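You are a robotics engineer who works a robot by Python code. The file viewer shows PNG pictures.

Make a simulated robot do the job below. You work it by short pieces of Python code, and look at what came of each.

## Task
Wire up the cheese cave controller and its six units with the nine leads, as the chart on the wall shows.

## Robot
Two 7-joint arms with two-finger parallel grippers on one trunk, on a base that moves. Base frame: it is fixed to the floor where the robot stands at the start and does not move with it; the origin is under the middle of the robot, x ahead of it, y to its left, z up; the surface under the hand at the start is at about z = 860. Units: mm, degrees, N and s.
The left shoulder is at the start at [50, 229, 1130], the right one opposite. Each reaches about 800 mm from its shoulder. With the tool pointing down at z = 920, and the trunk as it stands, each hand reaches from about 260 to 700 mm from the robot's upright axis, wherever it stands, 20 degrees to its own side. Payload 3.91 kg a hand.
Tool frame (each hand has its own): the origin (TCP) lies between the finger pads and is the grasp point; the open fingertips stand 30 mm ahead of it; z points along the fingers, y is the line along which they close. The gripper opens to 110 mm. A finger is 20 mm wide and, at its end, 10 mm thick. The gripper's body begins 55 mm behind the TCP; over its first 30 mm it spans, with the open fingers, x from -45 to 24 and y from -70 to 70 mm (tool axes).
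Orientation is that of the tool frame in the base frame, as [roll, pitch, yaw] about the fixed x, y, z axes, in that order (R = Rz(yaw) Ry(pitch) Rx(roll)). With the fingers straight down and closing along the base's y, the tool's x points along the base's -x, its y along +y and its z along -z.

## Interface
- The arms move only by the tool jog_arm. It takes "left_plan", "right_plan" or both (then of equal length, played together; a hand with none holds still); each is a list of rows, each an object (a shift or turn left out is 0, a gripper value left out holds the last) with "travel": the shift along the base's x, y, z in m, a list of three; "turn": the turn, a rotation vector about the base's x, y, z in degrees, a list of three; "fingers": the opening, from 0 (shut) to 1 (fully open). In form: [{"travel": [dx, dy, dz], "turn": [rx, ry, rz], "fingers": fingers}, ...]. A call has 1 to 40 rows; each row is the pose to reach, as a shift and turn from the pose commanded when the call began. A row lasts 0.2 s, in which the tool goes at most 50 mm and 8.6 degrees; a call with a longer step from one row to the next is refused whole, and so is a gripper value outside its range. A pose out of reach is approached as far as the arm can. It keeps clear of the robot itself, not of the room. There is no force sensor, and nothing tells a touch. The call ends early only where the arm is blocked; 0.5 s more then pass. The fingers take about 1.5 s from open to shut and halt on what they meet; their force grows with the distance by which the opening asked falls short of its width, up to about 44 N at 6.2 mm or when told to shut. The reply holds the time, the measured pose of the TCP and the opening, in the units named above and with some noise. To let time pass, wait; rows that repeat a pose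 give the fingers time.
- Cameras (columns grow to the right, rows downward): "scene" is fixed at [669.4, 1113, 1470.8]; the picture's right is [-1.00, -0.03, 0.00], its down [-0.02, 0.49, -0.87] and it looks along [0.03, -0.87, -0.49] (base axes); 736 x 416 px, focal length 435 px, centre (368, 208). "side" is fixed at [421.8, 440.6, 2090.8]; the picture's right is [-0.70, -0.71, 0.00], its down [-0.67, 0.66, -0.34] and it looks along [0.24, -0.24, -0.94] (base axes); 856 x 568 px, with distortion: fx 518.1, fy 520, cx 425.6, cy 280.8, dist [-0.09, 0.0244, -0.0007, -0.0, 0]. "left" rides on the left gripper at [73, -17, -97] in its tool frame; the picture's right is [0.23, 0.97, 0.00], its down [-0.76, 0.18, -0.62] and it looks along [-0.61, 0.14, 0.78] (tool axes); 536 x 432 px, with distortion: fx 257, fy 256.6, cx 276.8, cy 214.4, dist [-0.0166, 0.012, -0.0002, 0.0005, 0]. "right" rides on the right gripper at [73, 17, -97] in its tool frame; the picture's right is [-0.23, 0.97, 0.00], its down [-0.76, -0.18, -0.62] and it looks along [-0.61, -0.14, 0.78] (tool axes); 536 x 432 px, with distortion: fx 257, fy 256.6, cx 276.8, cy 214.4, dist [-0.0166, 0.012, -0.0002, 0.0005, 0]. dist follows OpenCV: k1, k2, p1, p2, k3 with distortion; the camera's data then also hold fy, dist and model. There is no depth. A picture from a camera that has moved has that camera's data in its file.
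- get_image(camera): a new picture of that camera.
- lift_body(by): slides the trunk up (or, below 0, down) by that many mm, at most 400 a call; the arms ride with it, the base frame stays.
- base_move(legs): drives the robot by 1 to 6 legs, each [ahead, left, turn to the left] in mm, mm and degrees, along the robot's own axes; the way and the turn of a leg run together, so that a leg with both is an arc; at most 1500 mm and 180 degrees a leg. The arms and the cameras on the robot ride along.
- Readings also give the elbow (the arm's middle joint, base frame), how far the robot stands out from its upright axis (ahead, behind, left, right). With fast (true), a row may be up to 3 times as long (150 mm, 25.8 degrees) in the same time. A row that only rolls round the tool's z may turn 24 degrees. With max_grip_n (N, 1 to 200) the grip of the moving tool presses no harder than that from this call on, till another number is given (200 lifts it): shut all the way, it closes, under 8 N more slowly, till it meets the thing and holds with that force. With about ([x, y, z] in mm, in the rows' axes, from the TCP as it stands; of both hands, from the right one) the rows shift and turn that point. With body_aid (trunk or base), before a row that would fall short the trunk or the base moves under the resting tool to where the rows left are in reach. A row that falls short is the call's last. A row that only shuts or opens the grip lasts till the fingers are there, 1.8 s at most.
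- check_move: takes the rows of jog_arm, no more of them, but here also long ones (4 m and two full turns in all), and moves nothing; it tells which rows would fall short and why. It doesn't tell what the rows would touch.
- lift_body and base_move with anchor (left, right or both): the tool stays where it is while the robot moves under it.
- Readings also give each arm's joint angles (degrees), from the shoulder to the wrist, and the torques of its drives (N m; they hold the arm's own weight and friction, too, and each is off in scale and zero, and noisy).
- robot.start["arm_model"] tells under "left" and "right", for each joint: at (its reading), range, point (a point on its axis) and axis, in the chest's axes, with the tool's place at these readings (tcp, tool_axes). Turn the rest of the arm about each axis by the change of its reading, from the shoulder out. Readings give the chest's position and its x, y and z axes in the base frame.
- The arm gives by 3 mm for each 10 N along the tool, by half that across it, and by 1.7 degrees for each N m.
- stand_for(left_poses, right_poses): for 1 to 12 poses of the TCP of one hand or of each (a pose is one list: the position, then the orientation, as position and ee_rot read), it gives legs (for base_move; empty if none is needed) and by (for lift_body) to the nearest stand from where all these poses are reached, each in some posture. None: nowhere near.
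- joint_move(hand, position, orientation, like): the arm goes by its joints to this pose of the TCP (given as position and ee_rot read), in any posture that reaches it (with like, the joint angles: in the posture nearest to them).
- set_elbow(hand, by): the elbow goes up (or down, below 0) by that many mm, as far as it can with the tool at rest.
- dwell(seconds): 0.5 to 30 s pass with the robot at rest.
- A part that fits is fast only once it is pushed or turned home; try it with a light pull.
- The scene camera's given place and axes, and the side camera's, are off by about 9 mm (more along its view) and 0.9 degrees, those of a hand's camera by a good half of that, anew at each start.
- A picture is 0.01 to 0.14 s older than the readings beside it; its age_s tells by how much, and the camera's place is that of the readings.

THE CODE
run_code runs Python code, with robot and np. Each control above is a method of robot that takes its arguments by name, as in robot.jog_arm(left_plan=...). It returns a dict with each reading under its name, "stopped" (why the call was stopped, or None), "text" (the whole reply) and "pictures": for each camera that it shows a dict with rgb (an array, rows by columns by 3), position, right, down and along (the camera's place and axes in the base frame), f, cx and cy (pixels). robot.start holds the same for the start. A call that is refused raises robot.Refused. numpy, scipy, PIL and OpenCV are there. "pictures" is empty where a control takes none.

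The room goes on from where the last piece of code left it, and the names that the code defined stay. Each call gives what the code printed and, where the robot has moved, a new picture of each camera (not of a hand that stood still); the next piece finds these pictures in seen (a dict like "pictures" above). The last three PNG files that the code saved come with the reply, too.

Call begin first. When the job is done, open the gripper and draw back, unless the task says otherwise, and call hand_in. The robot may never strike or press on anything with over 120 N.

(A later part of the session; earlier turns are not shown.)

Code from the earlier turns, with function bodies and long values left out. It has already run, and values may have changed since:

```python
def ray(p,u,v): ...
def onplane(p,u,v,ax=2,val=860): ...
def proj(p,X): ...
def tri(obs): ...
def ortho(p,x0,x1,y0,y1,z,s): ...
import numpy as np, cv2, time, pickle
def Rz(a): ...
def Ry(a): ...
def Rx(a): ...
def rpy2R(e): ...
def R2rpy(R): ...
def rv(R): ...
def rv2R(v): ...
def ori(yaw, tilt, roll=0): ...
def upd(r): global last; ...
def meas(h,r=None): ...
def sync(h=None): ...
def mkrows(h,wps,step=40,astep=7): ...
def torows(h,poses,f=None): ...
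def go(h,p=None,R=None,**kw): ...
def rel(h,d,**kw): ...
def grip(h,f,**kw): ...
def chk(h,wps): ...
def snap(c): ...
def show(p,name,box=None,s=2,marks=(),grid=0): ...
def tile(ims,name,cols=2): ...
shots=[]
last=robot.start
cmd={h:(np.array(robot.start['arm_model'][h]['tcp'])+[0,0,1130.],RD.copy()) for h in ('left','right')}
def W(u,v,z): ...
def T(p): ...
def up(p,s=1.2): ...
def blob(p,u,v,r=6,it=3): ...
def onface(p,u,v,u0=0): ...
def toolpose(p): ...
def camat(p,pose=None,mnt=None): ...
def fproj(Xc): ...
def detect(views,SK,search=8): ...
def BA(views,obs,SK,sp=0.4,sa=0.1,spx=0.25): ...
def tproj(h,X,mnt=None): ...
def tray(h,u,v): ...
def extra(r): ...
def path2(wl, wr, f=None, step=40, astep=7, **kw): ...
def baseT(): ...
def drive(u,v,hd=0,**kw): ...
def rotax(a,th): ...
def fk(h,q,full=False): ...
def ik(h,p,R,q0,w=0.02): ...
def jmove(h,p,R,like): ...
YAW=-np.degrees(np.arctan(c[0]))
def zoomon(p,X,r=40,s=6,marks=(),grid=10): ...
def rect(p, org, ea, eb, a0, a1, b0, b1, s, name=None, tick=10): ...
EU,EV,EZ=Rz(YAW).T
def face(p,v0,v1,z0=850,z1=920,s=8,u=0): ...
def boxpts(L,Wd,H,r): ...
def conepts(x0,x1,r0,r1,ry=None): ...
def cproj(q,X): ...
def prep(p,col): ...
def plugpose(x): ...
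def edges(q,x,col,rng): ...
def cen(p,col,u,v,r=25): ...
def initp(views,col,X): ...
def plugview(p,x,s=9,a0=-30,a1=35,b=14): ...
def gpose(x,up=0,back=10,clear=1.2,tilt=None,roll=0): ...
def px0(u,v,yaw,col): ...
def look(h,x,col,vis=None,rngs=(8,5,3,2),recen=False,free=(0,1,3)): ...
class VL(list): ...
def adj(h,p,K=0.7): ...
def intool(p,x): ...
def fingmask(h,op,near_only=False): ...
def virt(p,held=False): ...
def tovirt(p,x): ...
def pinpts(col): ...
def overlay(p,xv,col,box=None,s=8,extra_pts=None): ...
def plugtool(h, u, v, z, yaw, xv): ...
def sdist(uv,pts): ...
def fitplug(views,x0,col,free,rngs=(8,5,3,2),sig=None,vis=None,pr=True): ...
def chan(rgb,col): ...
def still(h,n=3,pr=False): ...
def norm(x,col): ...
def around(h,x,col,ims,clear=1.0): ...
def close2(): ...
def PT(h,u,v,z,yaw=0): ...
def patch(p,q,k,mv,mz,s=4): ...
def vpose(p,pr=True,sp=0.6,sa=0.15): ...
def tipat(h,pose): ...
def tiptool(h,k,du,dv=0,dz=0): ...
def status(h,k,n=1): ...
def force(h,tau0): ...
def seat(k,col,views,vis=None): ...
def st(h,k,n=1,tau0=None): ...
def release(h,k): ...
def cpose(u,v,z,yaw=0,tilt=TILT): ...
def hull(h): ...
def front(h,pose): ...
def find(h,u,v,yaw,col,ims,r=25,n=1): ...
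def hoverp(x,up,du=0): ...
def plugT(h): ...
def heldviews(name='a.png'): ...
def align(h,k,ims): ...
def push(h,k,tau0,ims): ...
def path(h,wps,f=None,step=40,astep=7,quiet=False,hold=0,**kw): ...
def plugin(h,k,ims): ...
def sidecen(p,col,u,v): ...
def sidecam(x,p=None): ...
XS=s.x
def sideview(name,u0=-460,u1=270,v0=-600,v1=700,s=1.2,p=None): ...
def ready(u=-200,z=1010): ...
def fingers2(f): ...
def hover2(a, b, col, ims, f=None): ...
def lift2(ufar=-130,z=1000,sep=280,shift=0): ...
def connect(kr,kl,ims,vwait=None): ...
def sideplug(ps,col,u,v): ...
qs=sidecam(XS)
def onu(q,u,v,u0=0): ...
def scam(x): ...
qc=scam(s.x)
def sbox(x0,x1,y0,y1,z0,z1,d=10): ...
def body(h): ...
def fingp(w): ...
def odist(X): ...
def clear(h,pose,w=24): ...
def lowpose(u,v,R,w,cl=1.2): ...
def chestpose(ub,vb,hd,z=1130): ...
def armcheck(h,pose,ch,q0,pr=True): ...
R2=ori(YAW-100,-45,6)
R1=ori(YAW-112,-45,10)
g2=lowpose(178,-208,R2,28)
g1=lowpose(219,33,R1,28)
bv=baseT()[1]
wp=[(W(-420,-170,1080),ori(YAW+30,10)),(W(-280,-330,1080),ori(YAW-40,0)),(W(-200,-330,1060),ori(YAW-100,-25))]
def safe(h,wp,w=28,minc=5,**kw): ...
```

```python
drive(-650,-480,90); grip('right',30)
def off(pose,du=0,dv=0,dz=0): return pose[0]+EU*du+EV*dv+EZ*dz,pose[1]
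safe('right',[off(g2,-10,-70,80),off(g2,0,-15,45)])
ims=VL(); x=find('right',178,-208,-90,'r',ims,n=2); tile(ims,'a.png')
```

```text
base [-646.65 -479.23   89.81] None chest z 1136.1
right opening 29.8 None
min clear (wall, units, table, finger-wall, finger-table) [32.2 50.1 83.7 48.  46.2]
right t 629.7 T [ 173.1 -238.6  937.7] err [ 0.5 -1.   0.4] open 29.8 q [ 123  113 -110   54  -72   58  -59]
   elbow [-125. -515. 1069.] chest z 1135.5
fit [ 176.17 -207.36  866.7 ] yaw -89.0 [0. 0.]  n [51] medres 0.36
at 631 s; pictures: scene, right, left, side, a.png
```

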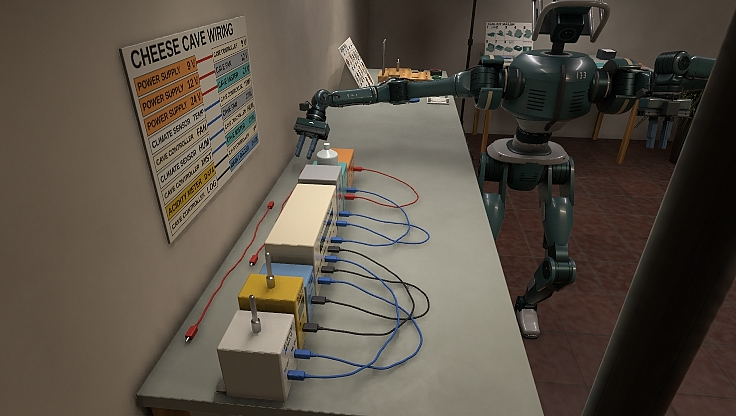

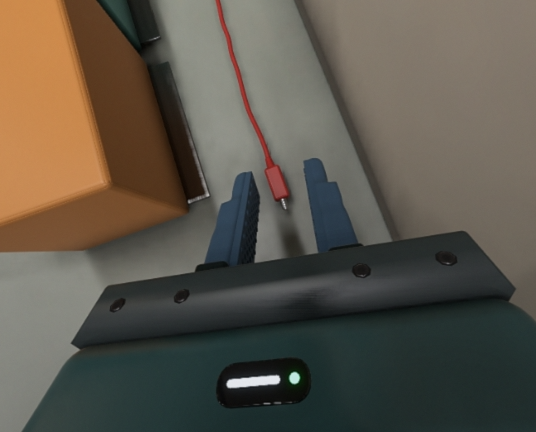

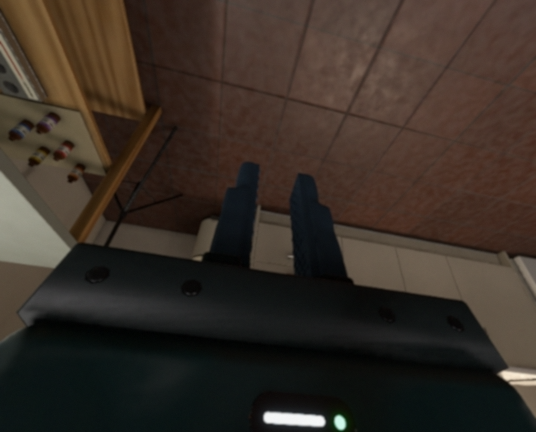

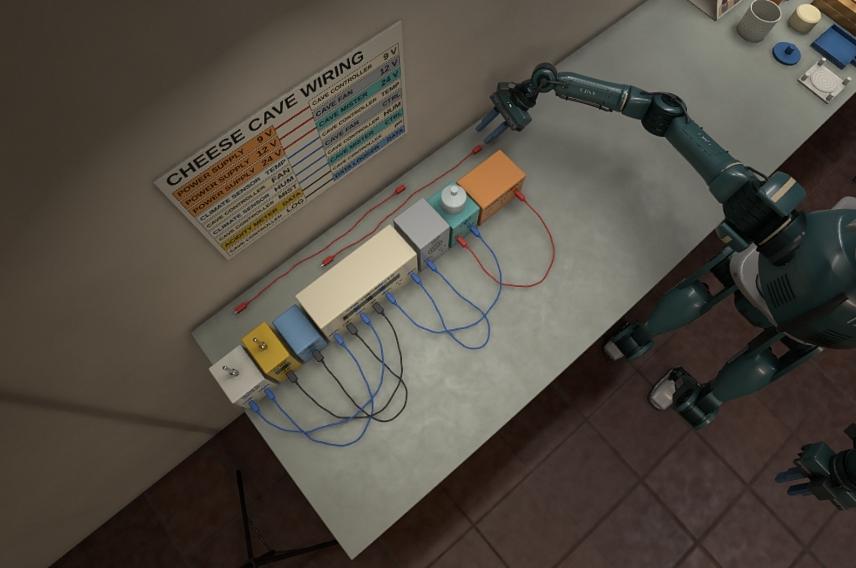

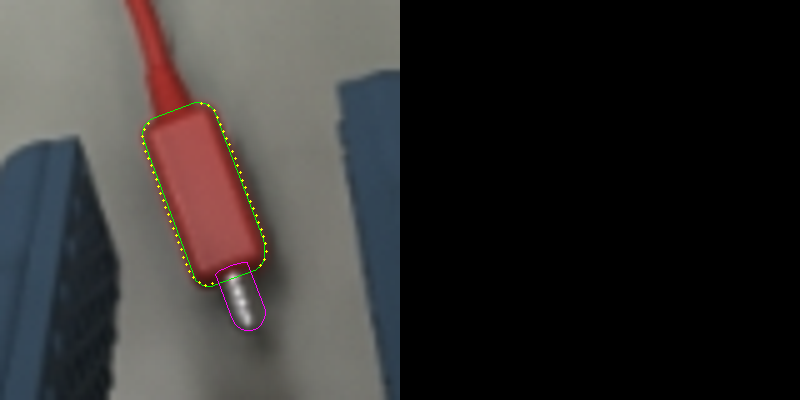

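```python
p=shots[-1]; q=camat(p)
print('table edge',T(onplane(q,310,50,2,860.5)),T(onplane(q,395,232,2,860.5)),'PS corner',T(onplane(q,109,187,2,960)),T(onplane(q,187,211,2,860.5)))
u,v,_=T(x[:3]); g=lowpose(u,v,R2,30,1.0)
safe('right',[off(g,0,0,15),g],step=10)
p1=snap('right'); grip('right',0); p2=snap('right')
safe('right',[off(g,0,-5,20)],step=10); p3=snap('right')
tile([show(p,None,(220,110,340,230),5) for p in (p1,p2,p3)],'a.png',3)
```

```text
table edge [ 244.29 -100.73  860.5 ] [ 252.53 -276.14  860.5 ] PS corner [ 100.22 -207.04  960.  ] [  97.1  -203.17  860.5 ]
min clear (wall, units, table, finger-wall, finger-table) [33.  26.6 38.6 48.9  1.1]
right t 632.2 T [ 170.  -221.1  891.6] err [-0.6  0.9 -0.6] open 29.8 q [ 132  112 -125   50  -68   52  -63]
   elbow [-126. -503. 1060.] chest z 1136.0
right opening 11.5 None
min clear (wall, units, table, finger-wall, finger-table) [34.1 28.3 45.3 49.9  7.8]
right t 634.5 T [ 170.5 -225.6  911.6] err [-0.2  1.4 -0.6] open 11.5 q [ 127  112 -119   53  -70   54  -60]
   elbow [-122. -510. 1066.] chest z 1136.0
at 634 s; pictures: scene, right, side, a.png
```

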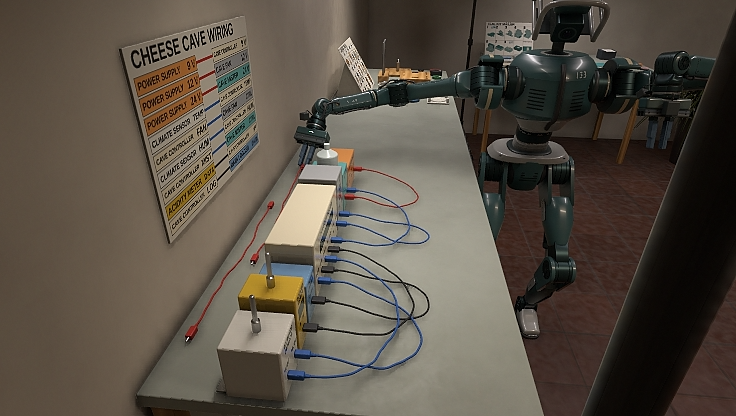

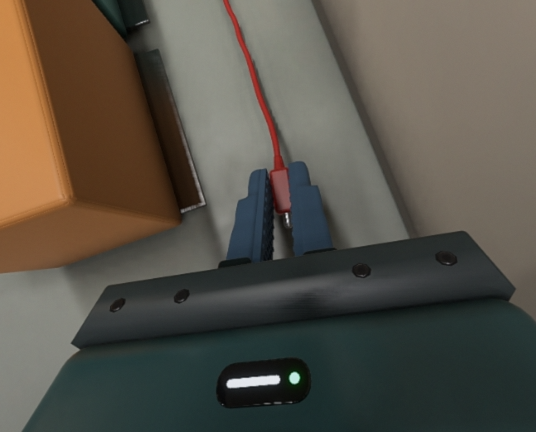

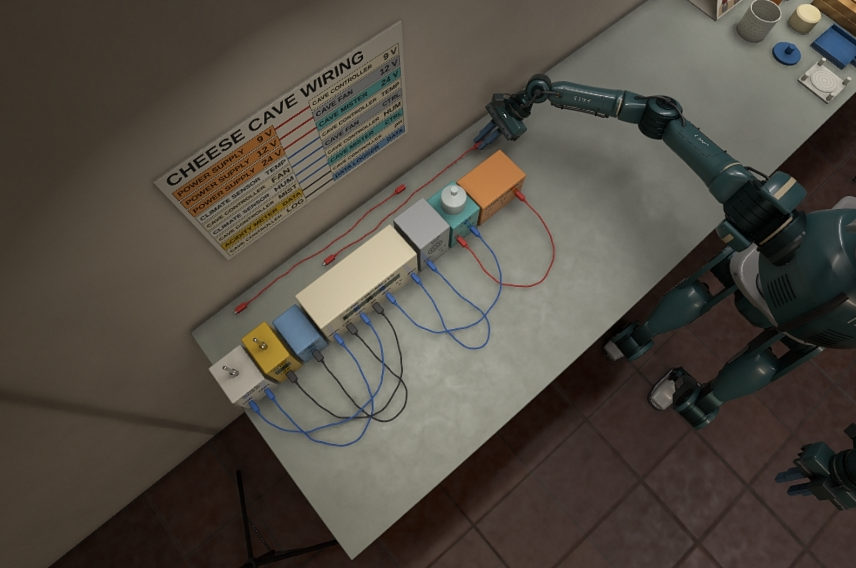

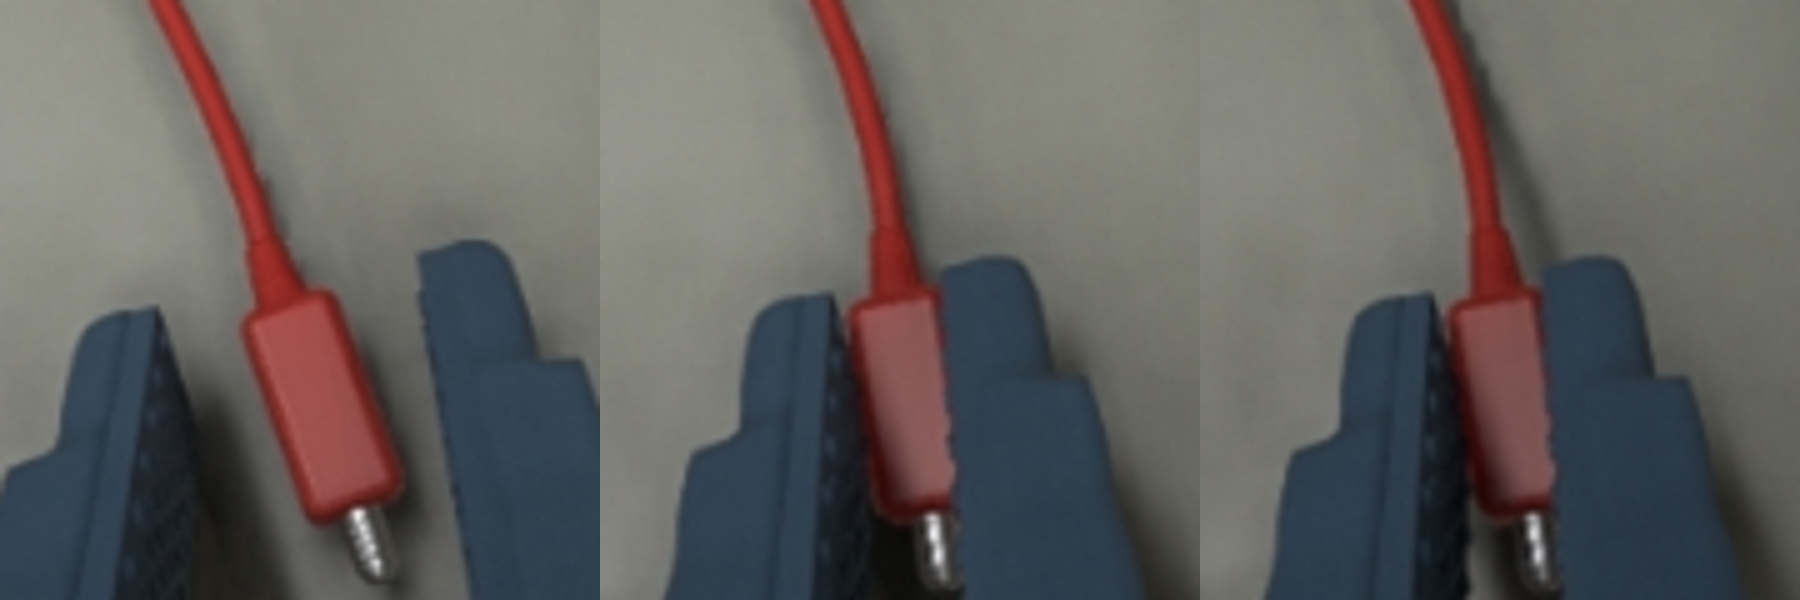

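```python
safe('right',[(W(165,-400,935),ori(YAW-95,-45,4))],step=20)
drive(-650,-680,90)
print(T(cmd['right'][0]))
upd(robot.lift_body(by=120)); sync()
safe('right',[(W(130,-600,1200),ori(YAW-92,-45,0))],step=25)
```

```text
min clear (wall, units, table, finger-wall, finger-table) [34.1 41.6 59.9 50.2 22.4]
right t 636.8 T [ 165.2 -399.8  934.9] err [ 0.2  0.2 -0.1] open 11.5 q [116 126 -95  48 -70  76 -79]
   elbow [-153. -573. 1065.] chest z 1139.0
base [-649.44 -683.88   89.91] None chest z 1138.9
[ 161.4  -600.08  932.8 ]
min clear (wall, units, table, finger-wall, finger-table) [ 37.7 439.7 210.6  58.9 172.9]
right t 642.4 T [ 130.  -601.4 1201. ] err [-0.1 -1.4  1. ] open 11.5 q [ 97 124 -70  54 -67  91 -65]
   elbow [-154. -791. 1248.] chest z 1261.0
at 642 s; pictures: scene, right, left, side
```

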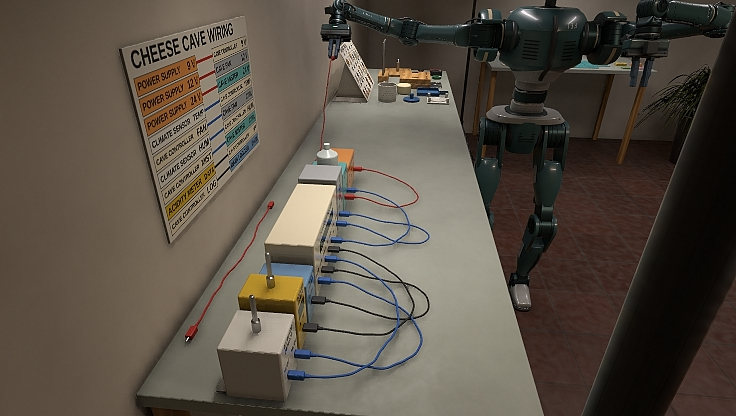

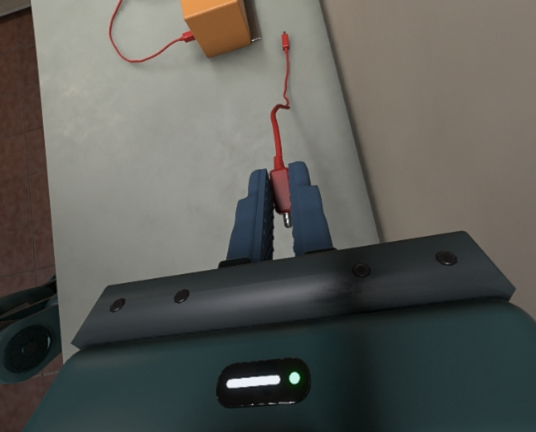

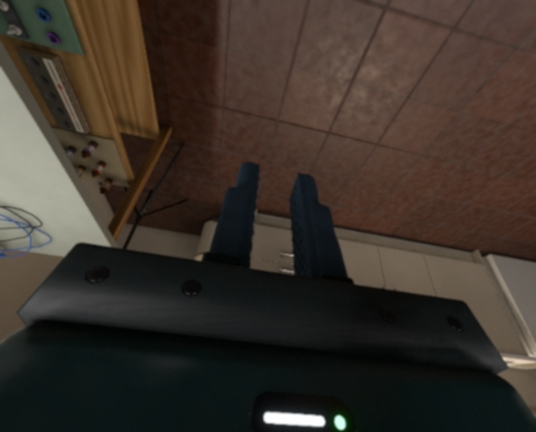

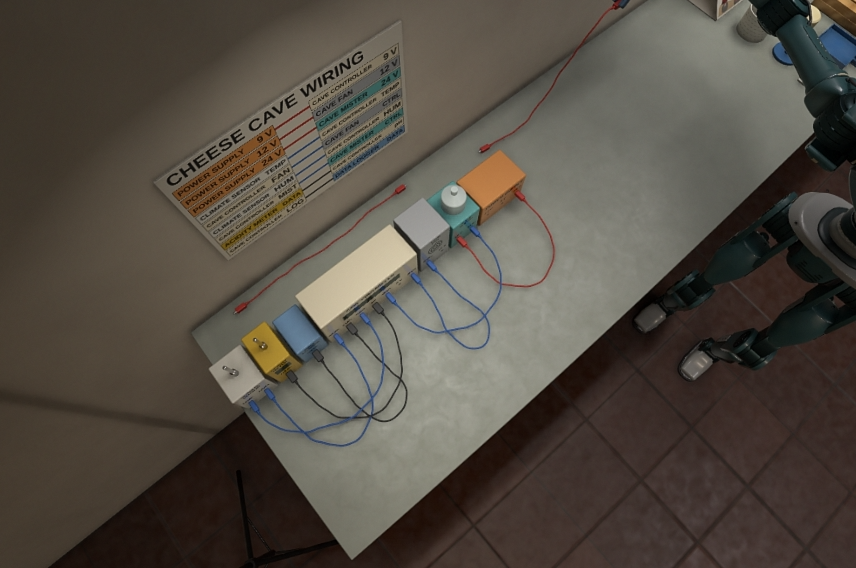

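```python
Rl=ori(YAW-90,-48,0)
safe('right',[(W(100,-560,1330),Rl),(W(60,-500,1410),Rl)],step=15)
upd(robot.dwell(seconds=1.0)); a=snap('scene'); b=snap('right')
print(robot.check_move(right_plan=torows('right',mkrows('right',[(W(-100,-400,1410),Rl),(W(-220,-380,1410),Rl),(W(-220,-400,1350),Rl),(W(-220,-500,1200),Rl),(W(-220,-700,960),Rl)],100,15)))['text'])
show(a,'a.png',(250,0,560,220),4)
```

```text
min clear (wall, units, table, finger-wall, finger-table) [ 63.9 512.1 357.7  90.7 320.6]
right t 646.7 T [  57.9 -500.6 1409.9] err [-2.1 -0.4 -0.1] open 11.5 q [ 61 118 -23  57 -62  98 -40]
   elbow [-147. -744. 1342.] chest z 1258.1
right hand would fall short: row 7, 8, 9, 10, 11 (row 7: joint 2, 4 at its end (1 is at the shoulder); short by 34.0 mm and 0.0 degrees; another posture of the arm reaches the last pose; with body_aid the robot looks for a place from which the rows are in reach)
at 648 s; pictures: scene, right, side, a.png
```

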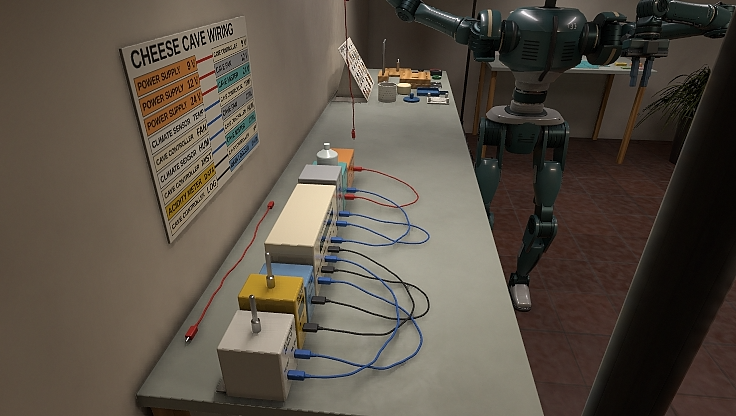

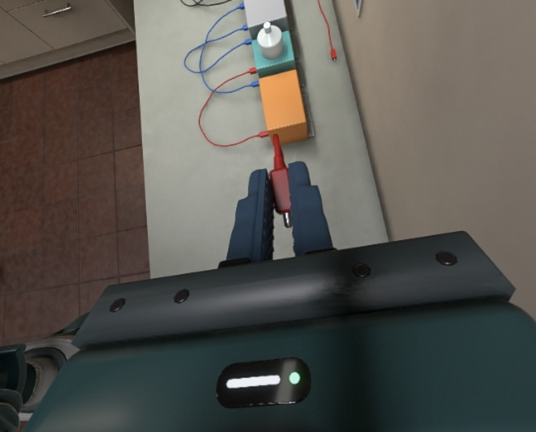

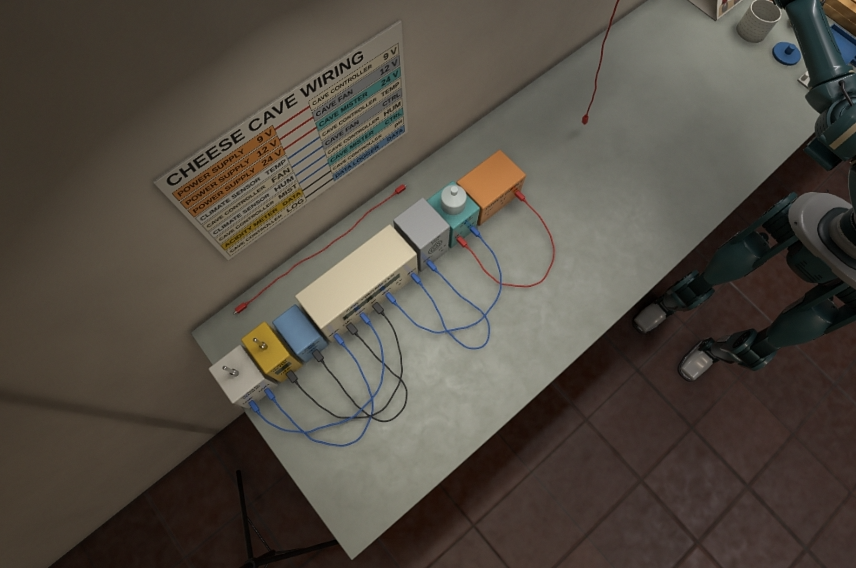

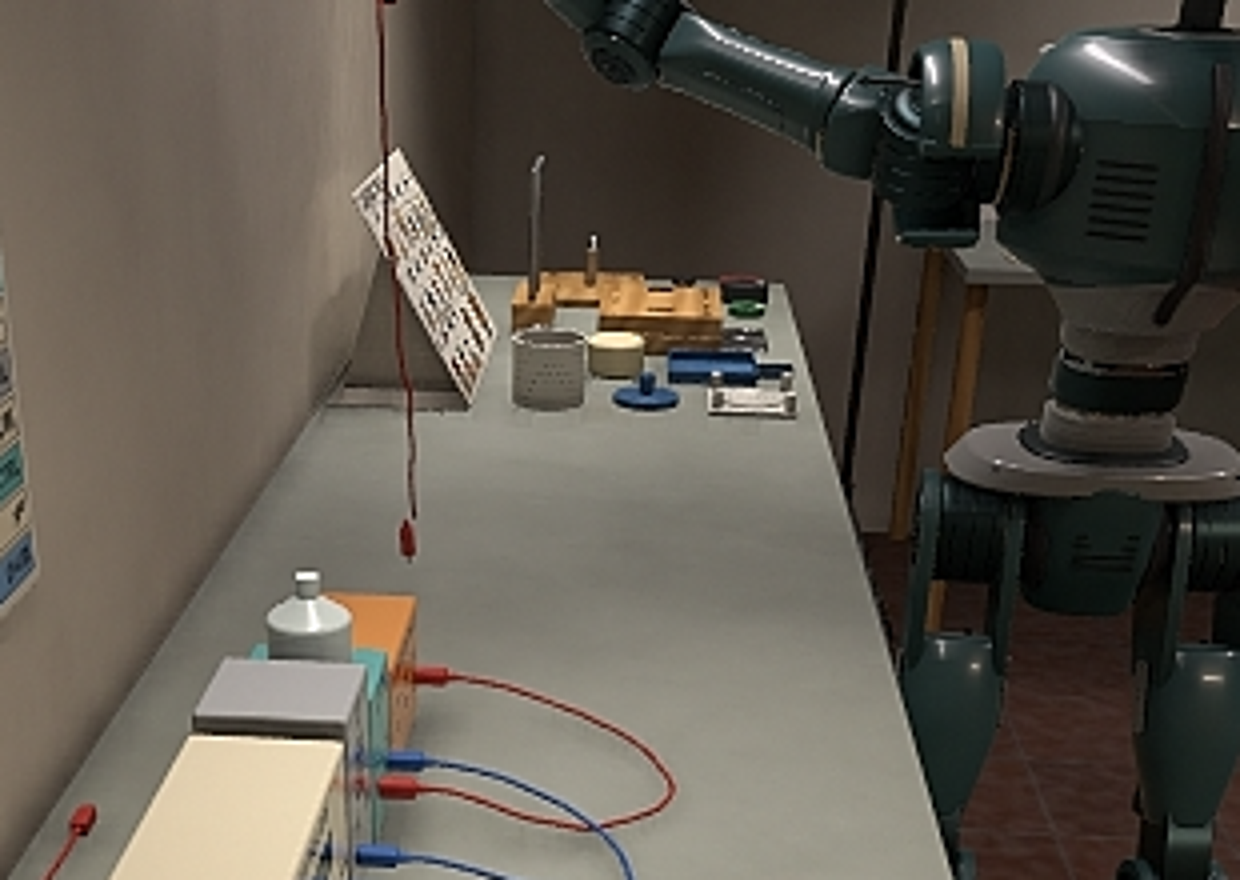

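```python
def hang():
    upd(robot.dwell(seconds=1.5)); a=snap('scene'); b=snap('side'); qa=dict(qc); qb=sidecam(XS,b); t=T(cmd['right'][0])
    X0=W(t[0],t[1]+70,t[2]-500); o=[]
    for q,p in((qa,a),(qb,b)):
        c=chan(p['rgb'],'r'); d=cv2.distanceTransform((c>.3).astype(np.uint8),cv2.DIST_L2,5); u,v=proj(q,X0)[0]
        yy,xx=np.mgrid[:d.shape[0],:d.shape[1]]; d[np.hypot(xx-u,yy-v)>30]=0; w=np.clip(d-d.max()*.7,0,None); o.append((q,(xx*w).sum()/w.sum(),(yy*w).sum()/w.sum()))
    X=T(tri(o)); print('hand',t,'free plug',X,[np.round(k[1:]) for k in o]); return X
drive(-985,-684,90); drive(-985,-450,90); X=hang()
```

```text
base [-988.13 -685.53   90.11] None chest z 1257.7
base [-984.57 -447.63   90.11] None chest z 1259.1
hand [-275.22 -265.5  1410.7 ] free plug [-268.92 -144.27  910.75] [array([437., 174.]), array([581., 274.])]
at 659 s; pictures: scene, right, left, side
```

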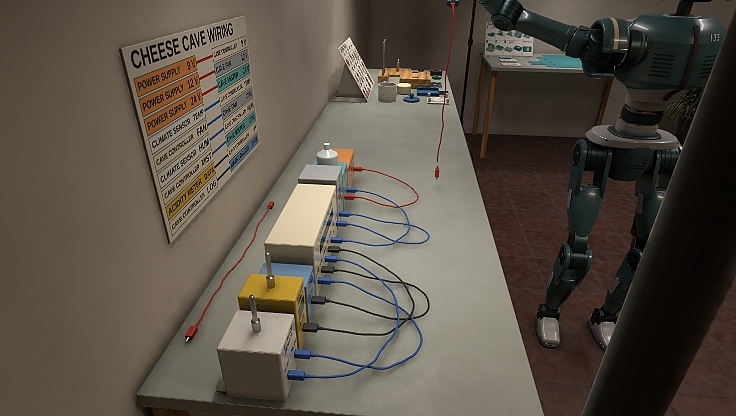

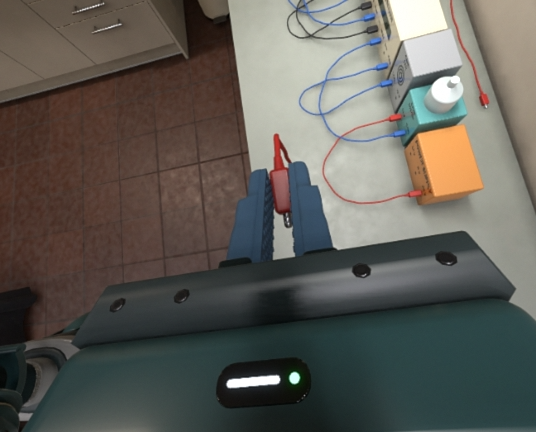

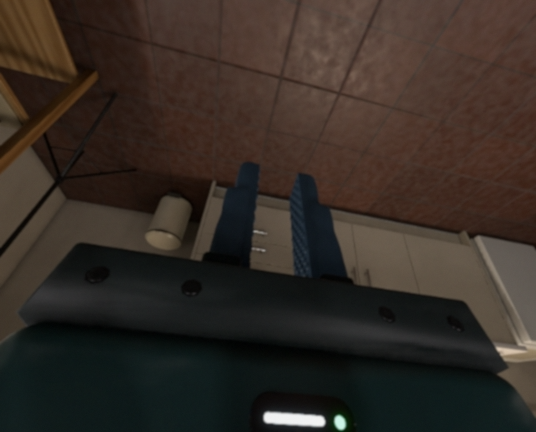

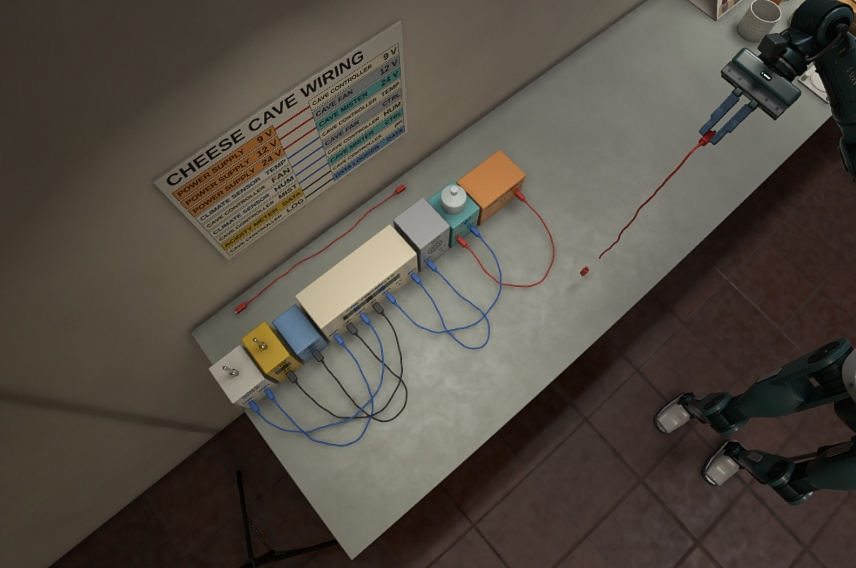

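```python
ims=[]
for i in range(4):
    X=hang(); ims+=[show(shots[-1],None,(540,220,640,320),4),show(shots[-2],None,(400,120,480,200),5)]
tile(ims,'a.png',4)
```

```text
hand [-275.22 -265.5  1410.7 ] free plug [-285.74 -265.48  912.56] [array([440., 158.]), array([620., 249.])]
hand [-275.22 -265.5  1410.7 ] free plug [-286.39 -220.15  913.09] [array([442., 164.]), array([607., 260.])]
hand [-275.22 -265.5  1410.7 ] free plug [-280.14 -161.12  917.67] [array([440., 169.]), array([590., 272.])]
hand [-275.22 -265.5  1410.7 ] free plug [-270.15 -133.01  922.44] [array([438., 172.]), array([579., 275.])]
at 669 s; pictures: scene, side, a.png
```

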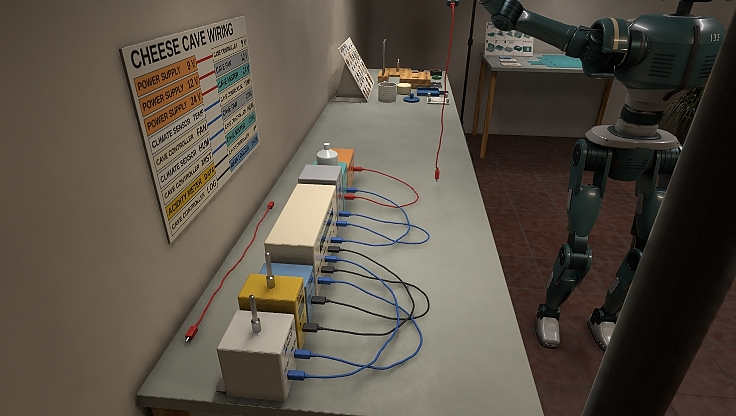

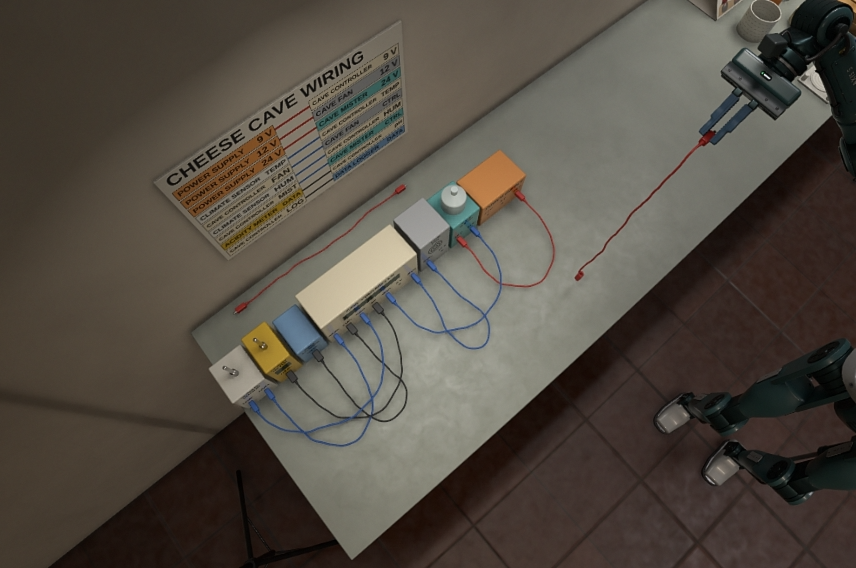

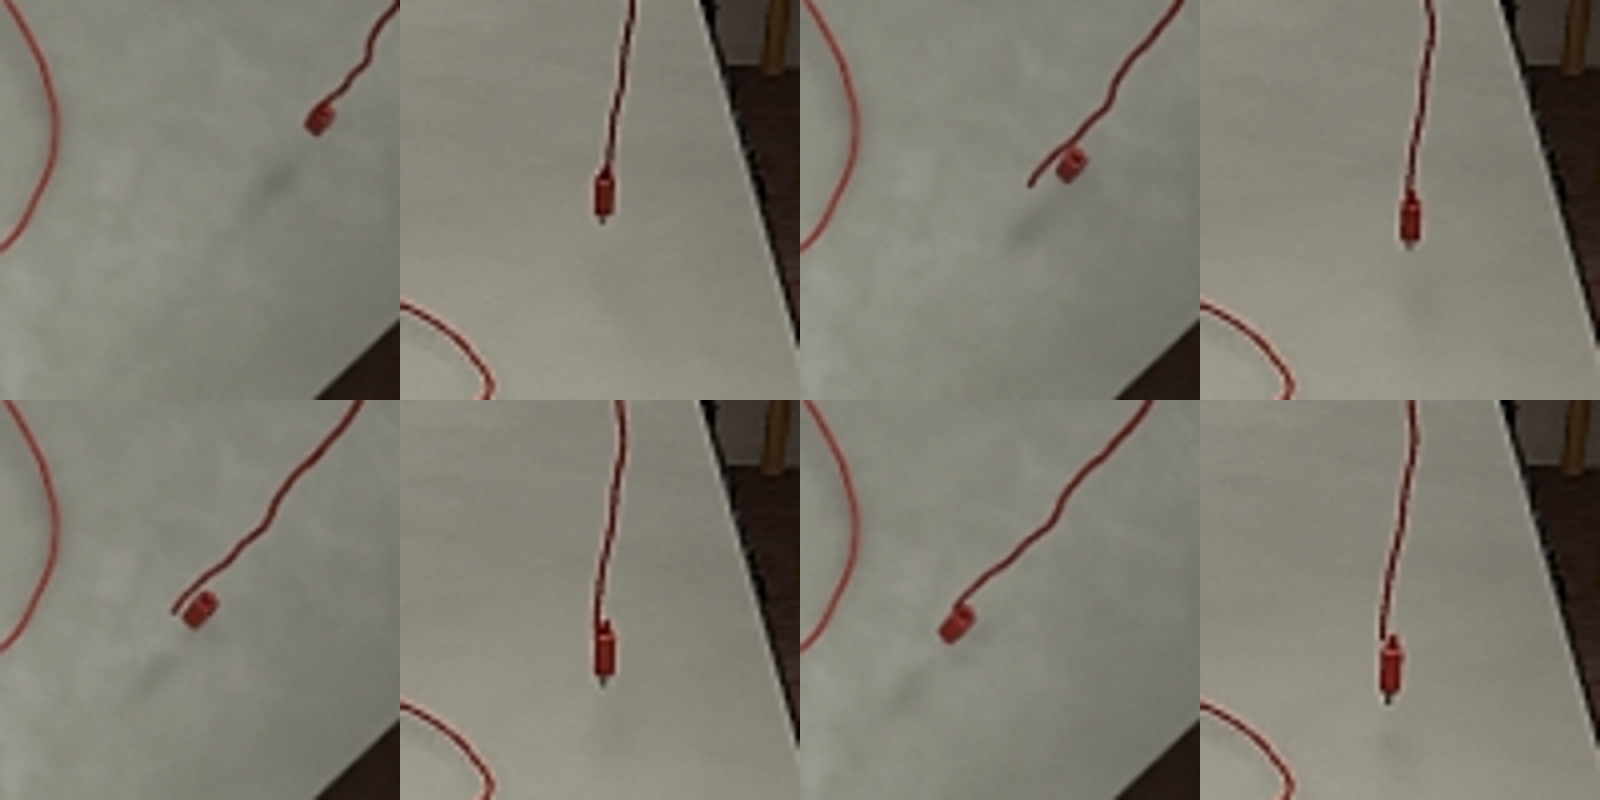

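```python
u0=T(cmd['right'][0])[0]
safe('right',[(W(u0,-275,1378),Rl)],step=5); upd(robot.dwell(seconds=3))
safe('right',[(W(u0,-330,1345),Rl),(W(u0,-400,1300),Rl),(W(u0,-470,1230),Rl)],step=12)
```

```text
min clear (wall, units, table, finger-wall, finger-table) [466.  503.5 522.9 494.1 490. ]
right t 674.6 T [-275.3 -274.1 1377.8] err [-0.   0.9 -0.2] open 11.5 q [ 72 120 -35  63 -63  96 -40]
   elbow [-479. -531. 1318.] chest z 1259.1
min clear (wall, units, table, finger-wall, finger-table) [466.2 482.4 374.9 494.2 342. ]
right t 682.5 T [-275.8 -471.5 1230.7] err [-0.7 -1.5  0.7] open 11.5 q [100 141 -61  66 -65 103 -65]
   elbow [-545. -624. 1223.] chest z 1256.9
at 683 s; pictures: scene, right, side
```

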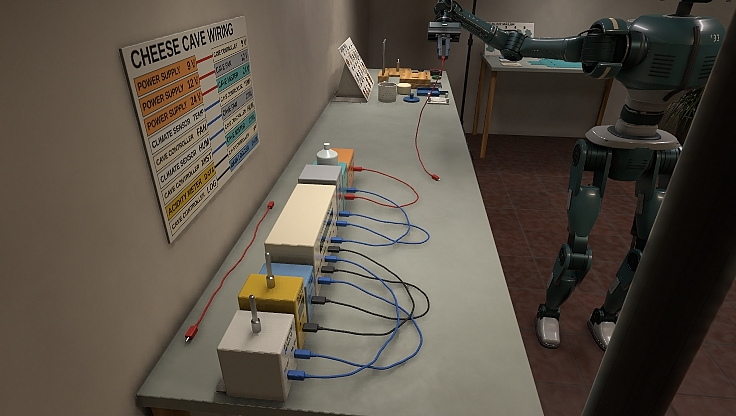

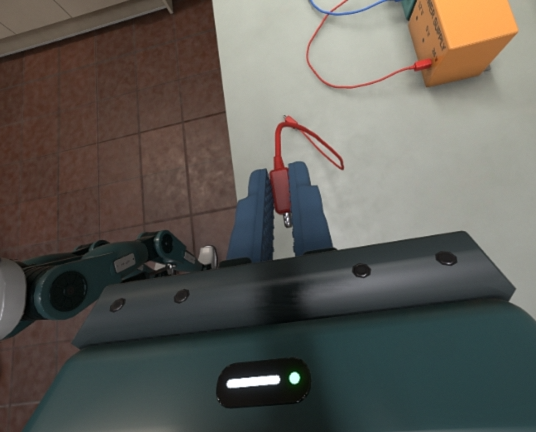

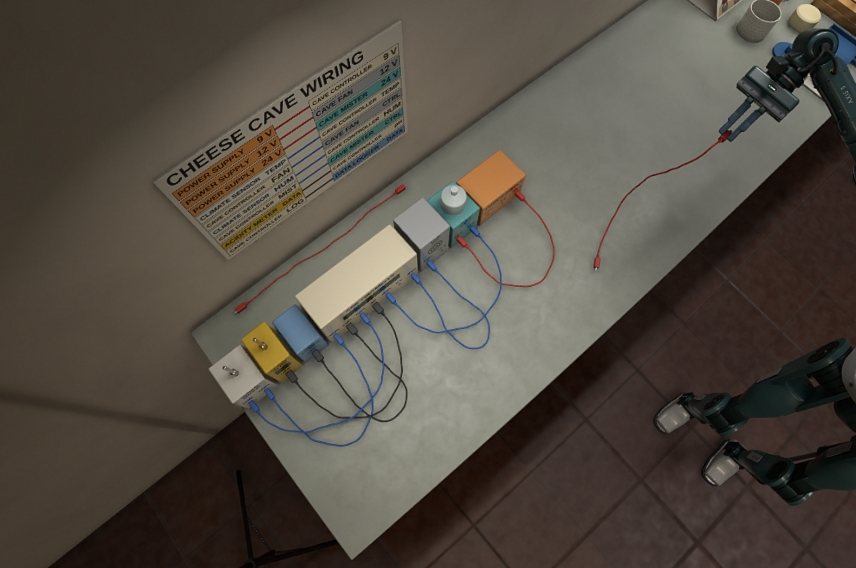

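```python
vb=baseT()[1]
drive(-985,vb-100,90); upd(robot.lift_body(by=-120)); sync()
drive(-985,vb-220,90)
Rd=ori(YAW-90,-45,0)
safe('right',[(W(u0,-730,1000),Rd)],step=20)
drive(-985,vb-300,90)
g=lowpose(u0,-800,Rd,12,2.0)
safe('right',[off(g,0,0,25),g],w=12,step=12)
grip('right',28); safe('right',[off(g,0,-10,50),off(g,0,0,110)],step=20)
ps=snap('side'); sideview('a.png',-450,270,-900,100,1.4,ps)
```

```text
base [-987.18 -548.49   90.21] None chest z 1257.4
base [-985.62 -667.9    90.11] None chest z 1138.9
min clear (wall, units, table, finger-wall, finger-table) [465.5 588.4 148.7 493.6 111.2]
right t 690.0 T [-275.3 -729.6 1000.5] err [-0.   0.4  0.5] open 11.5 q [109 146 -74  64 -71  99 -77]
   elbow [-566. -855. 1064.] chest z 1138.9
base [-987.27 -739.51   90.11] None chest z 1137.4
min clear (wall, units, table, finger-wall, finger-table) [467.2 649.   39.5 505.2   2. ]
right t 693.9 T [-274.8 -816.7  891.8] err [ 0.3 -1.3  1. ] open 11.5 q [121 147 -82  54 -81  97 -91]
   elbow [-574. -903. 1016.] chest z 1139.7
right opening 27.5 None
min clear (wall, units, table, finger-wall, finger-table) [466.2 651.5  47.8 494.2  10.3]
right t 696.5 T [-275.1 -815.9 1000.6] err [ 0.1 -0.5 -0.2] open 27.5 q [110 145 -72  60 -74 102 -80]
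   elbow [-567. -920. 1063.] chest z 1138.9
at 697 s; pictures: scene, right, left, side, a.png
```

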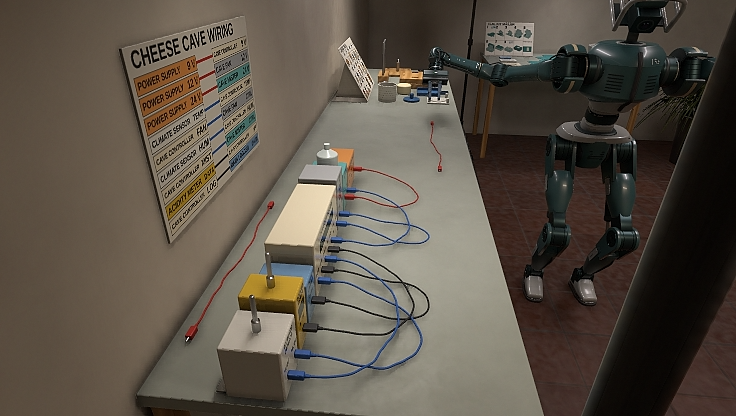

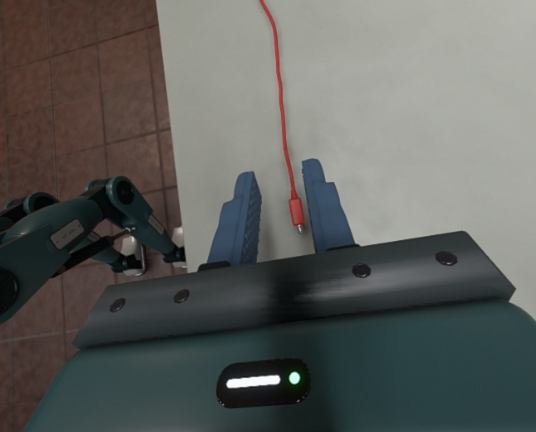

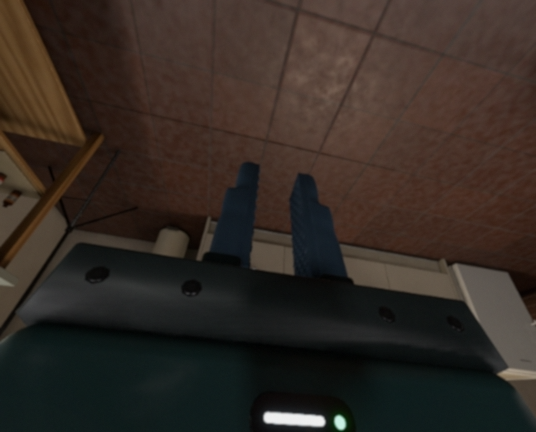

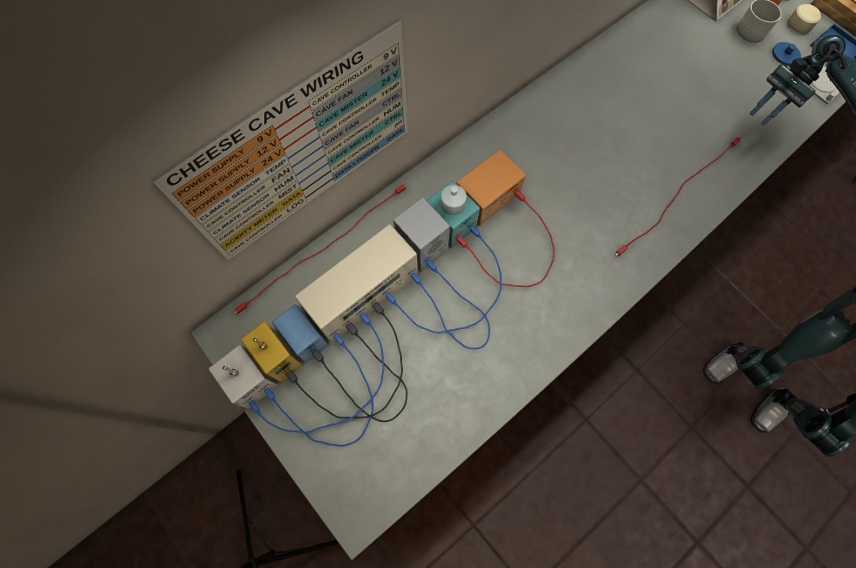

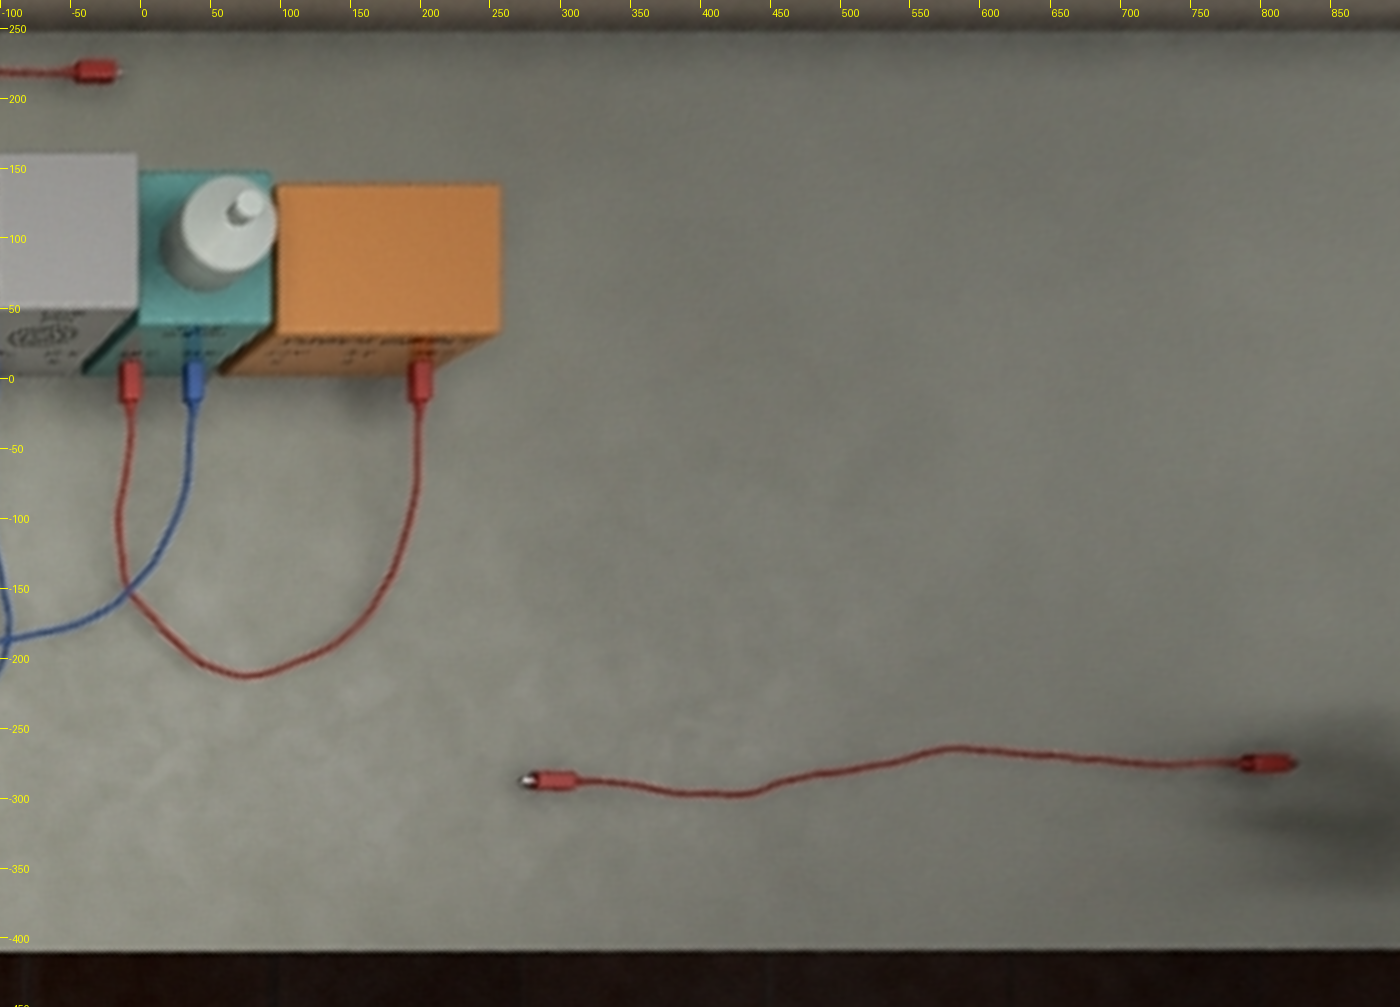

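```python
safe('right',[(W(-330,-720,1010),ori(YAW-100,-40,4))])
drive(-985,-350,90); drive(-650,-350,90); print(T(cmd['right'][0]))
g1=lowpose(219,33,R1,28,1.0)
for dz,du,dv in [(130,-25,-150),(100,-15,-40),(60,-6,-10),(30,-2,0),(0,0,0)]: print(dz,clear('right',off(g1,du,dv,dz),28)); armcheck('right',off(g1,du,dv,dz),(np.array(last['chest position']),Rz(YAW+90)),last['right_joint angles'])
safe('right',[off(g1,-40,-250,130),off(g1,-25,-150,130),off(g1,-15,-30,90)],minc=12,step=25)
ims=VL(); x=find('right',219,33,-90,'r',ims,n=2); tile(ims,'a.png')
```

```text
min clear (wall, units, table, finger-wall, finger-table) [471.4 610.4 150.7 499.1 112.5]
right t 697.7 T [-328.5 -720.3 1009. ] err [ 1.5 -0.4 -1. ] open 27.5 q [ 143  147  -66   99 -104  115  -50]
   elbow [-576. -850.  944.] chest z 1137.9
base [-984.85 -345.68   89.71] None chest z 1138.8
base [-648.2  -348.99   90.11] None chest z 1138.2
[  11.33 -332.06 1008.5 ]
130 [ 29.5  75.1 168.3  33.3 131. ]
q [ 150.  117.  -98.   65. -115.   77.  -41.] err 0.0 elbow [-136. -360. 1029.] wrist [ 112. -245. 1156.] forearm clear 119
100 [ 19.5  29.3 138.3  24.3 101. ]
q [ 146.  102. -126.   52.  -95.   54.  -35.] err 0.0 elbow [-114. -318. 1090.] wrist [ 122. -135. 1126.] forearm clear 89
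60 [13.5 14.3 98.3 15.3 61. ]
q [  95.   90. -111.   40.  -56.   38.  -45.] err 0.1 elbow [-111. -278. 1133.] wrist [ 131. -105. 1086.] forearm clear 51
30 [ 9.5  8.5 68.3 11.3 31. ]
q [ 71.  84. -94.  32. -44.  36. -53.] err 0.1 elbow [-114. -251. 1120.] wrist [ 135.  -95. 1056.] forearm clear 40
0 [ 7.5 10.5 38.3  9.3  1. ]
q [ 168.  113. -145.   51. -105.   43.  -37.] err 34.2 elbow [-131. -307. 1025.] wrist [ 106. -122. 1022.] forearm clear 17
min clear (wall, units, table, finger-wall, finger-table) [ 19.5  21.5 128.3  24.3  91. ]
right t 708.2 T [192.9  -9.9 983.2] err [-1.  -0.3 -0.3] open 27.5 q [ 144  100 -131   50  -90   50  -34]
   elbow [-111. -315. 1098.] chest z 1138.8
fit [215.78  33.36 866.7 ] yaw -88.9 [0. 0.]  n [43] medres 0.09
at 709 s; pictures: scene, right, left, side, a.png
```

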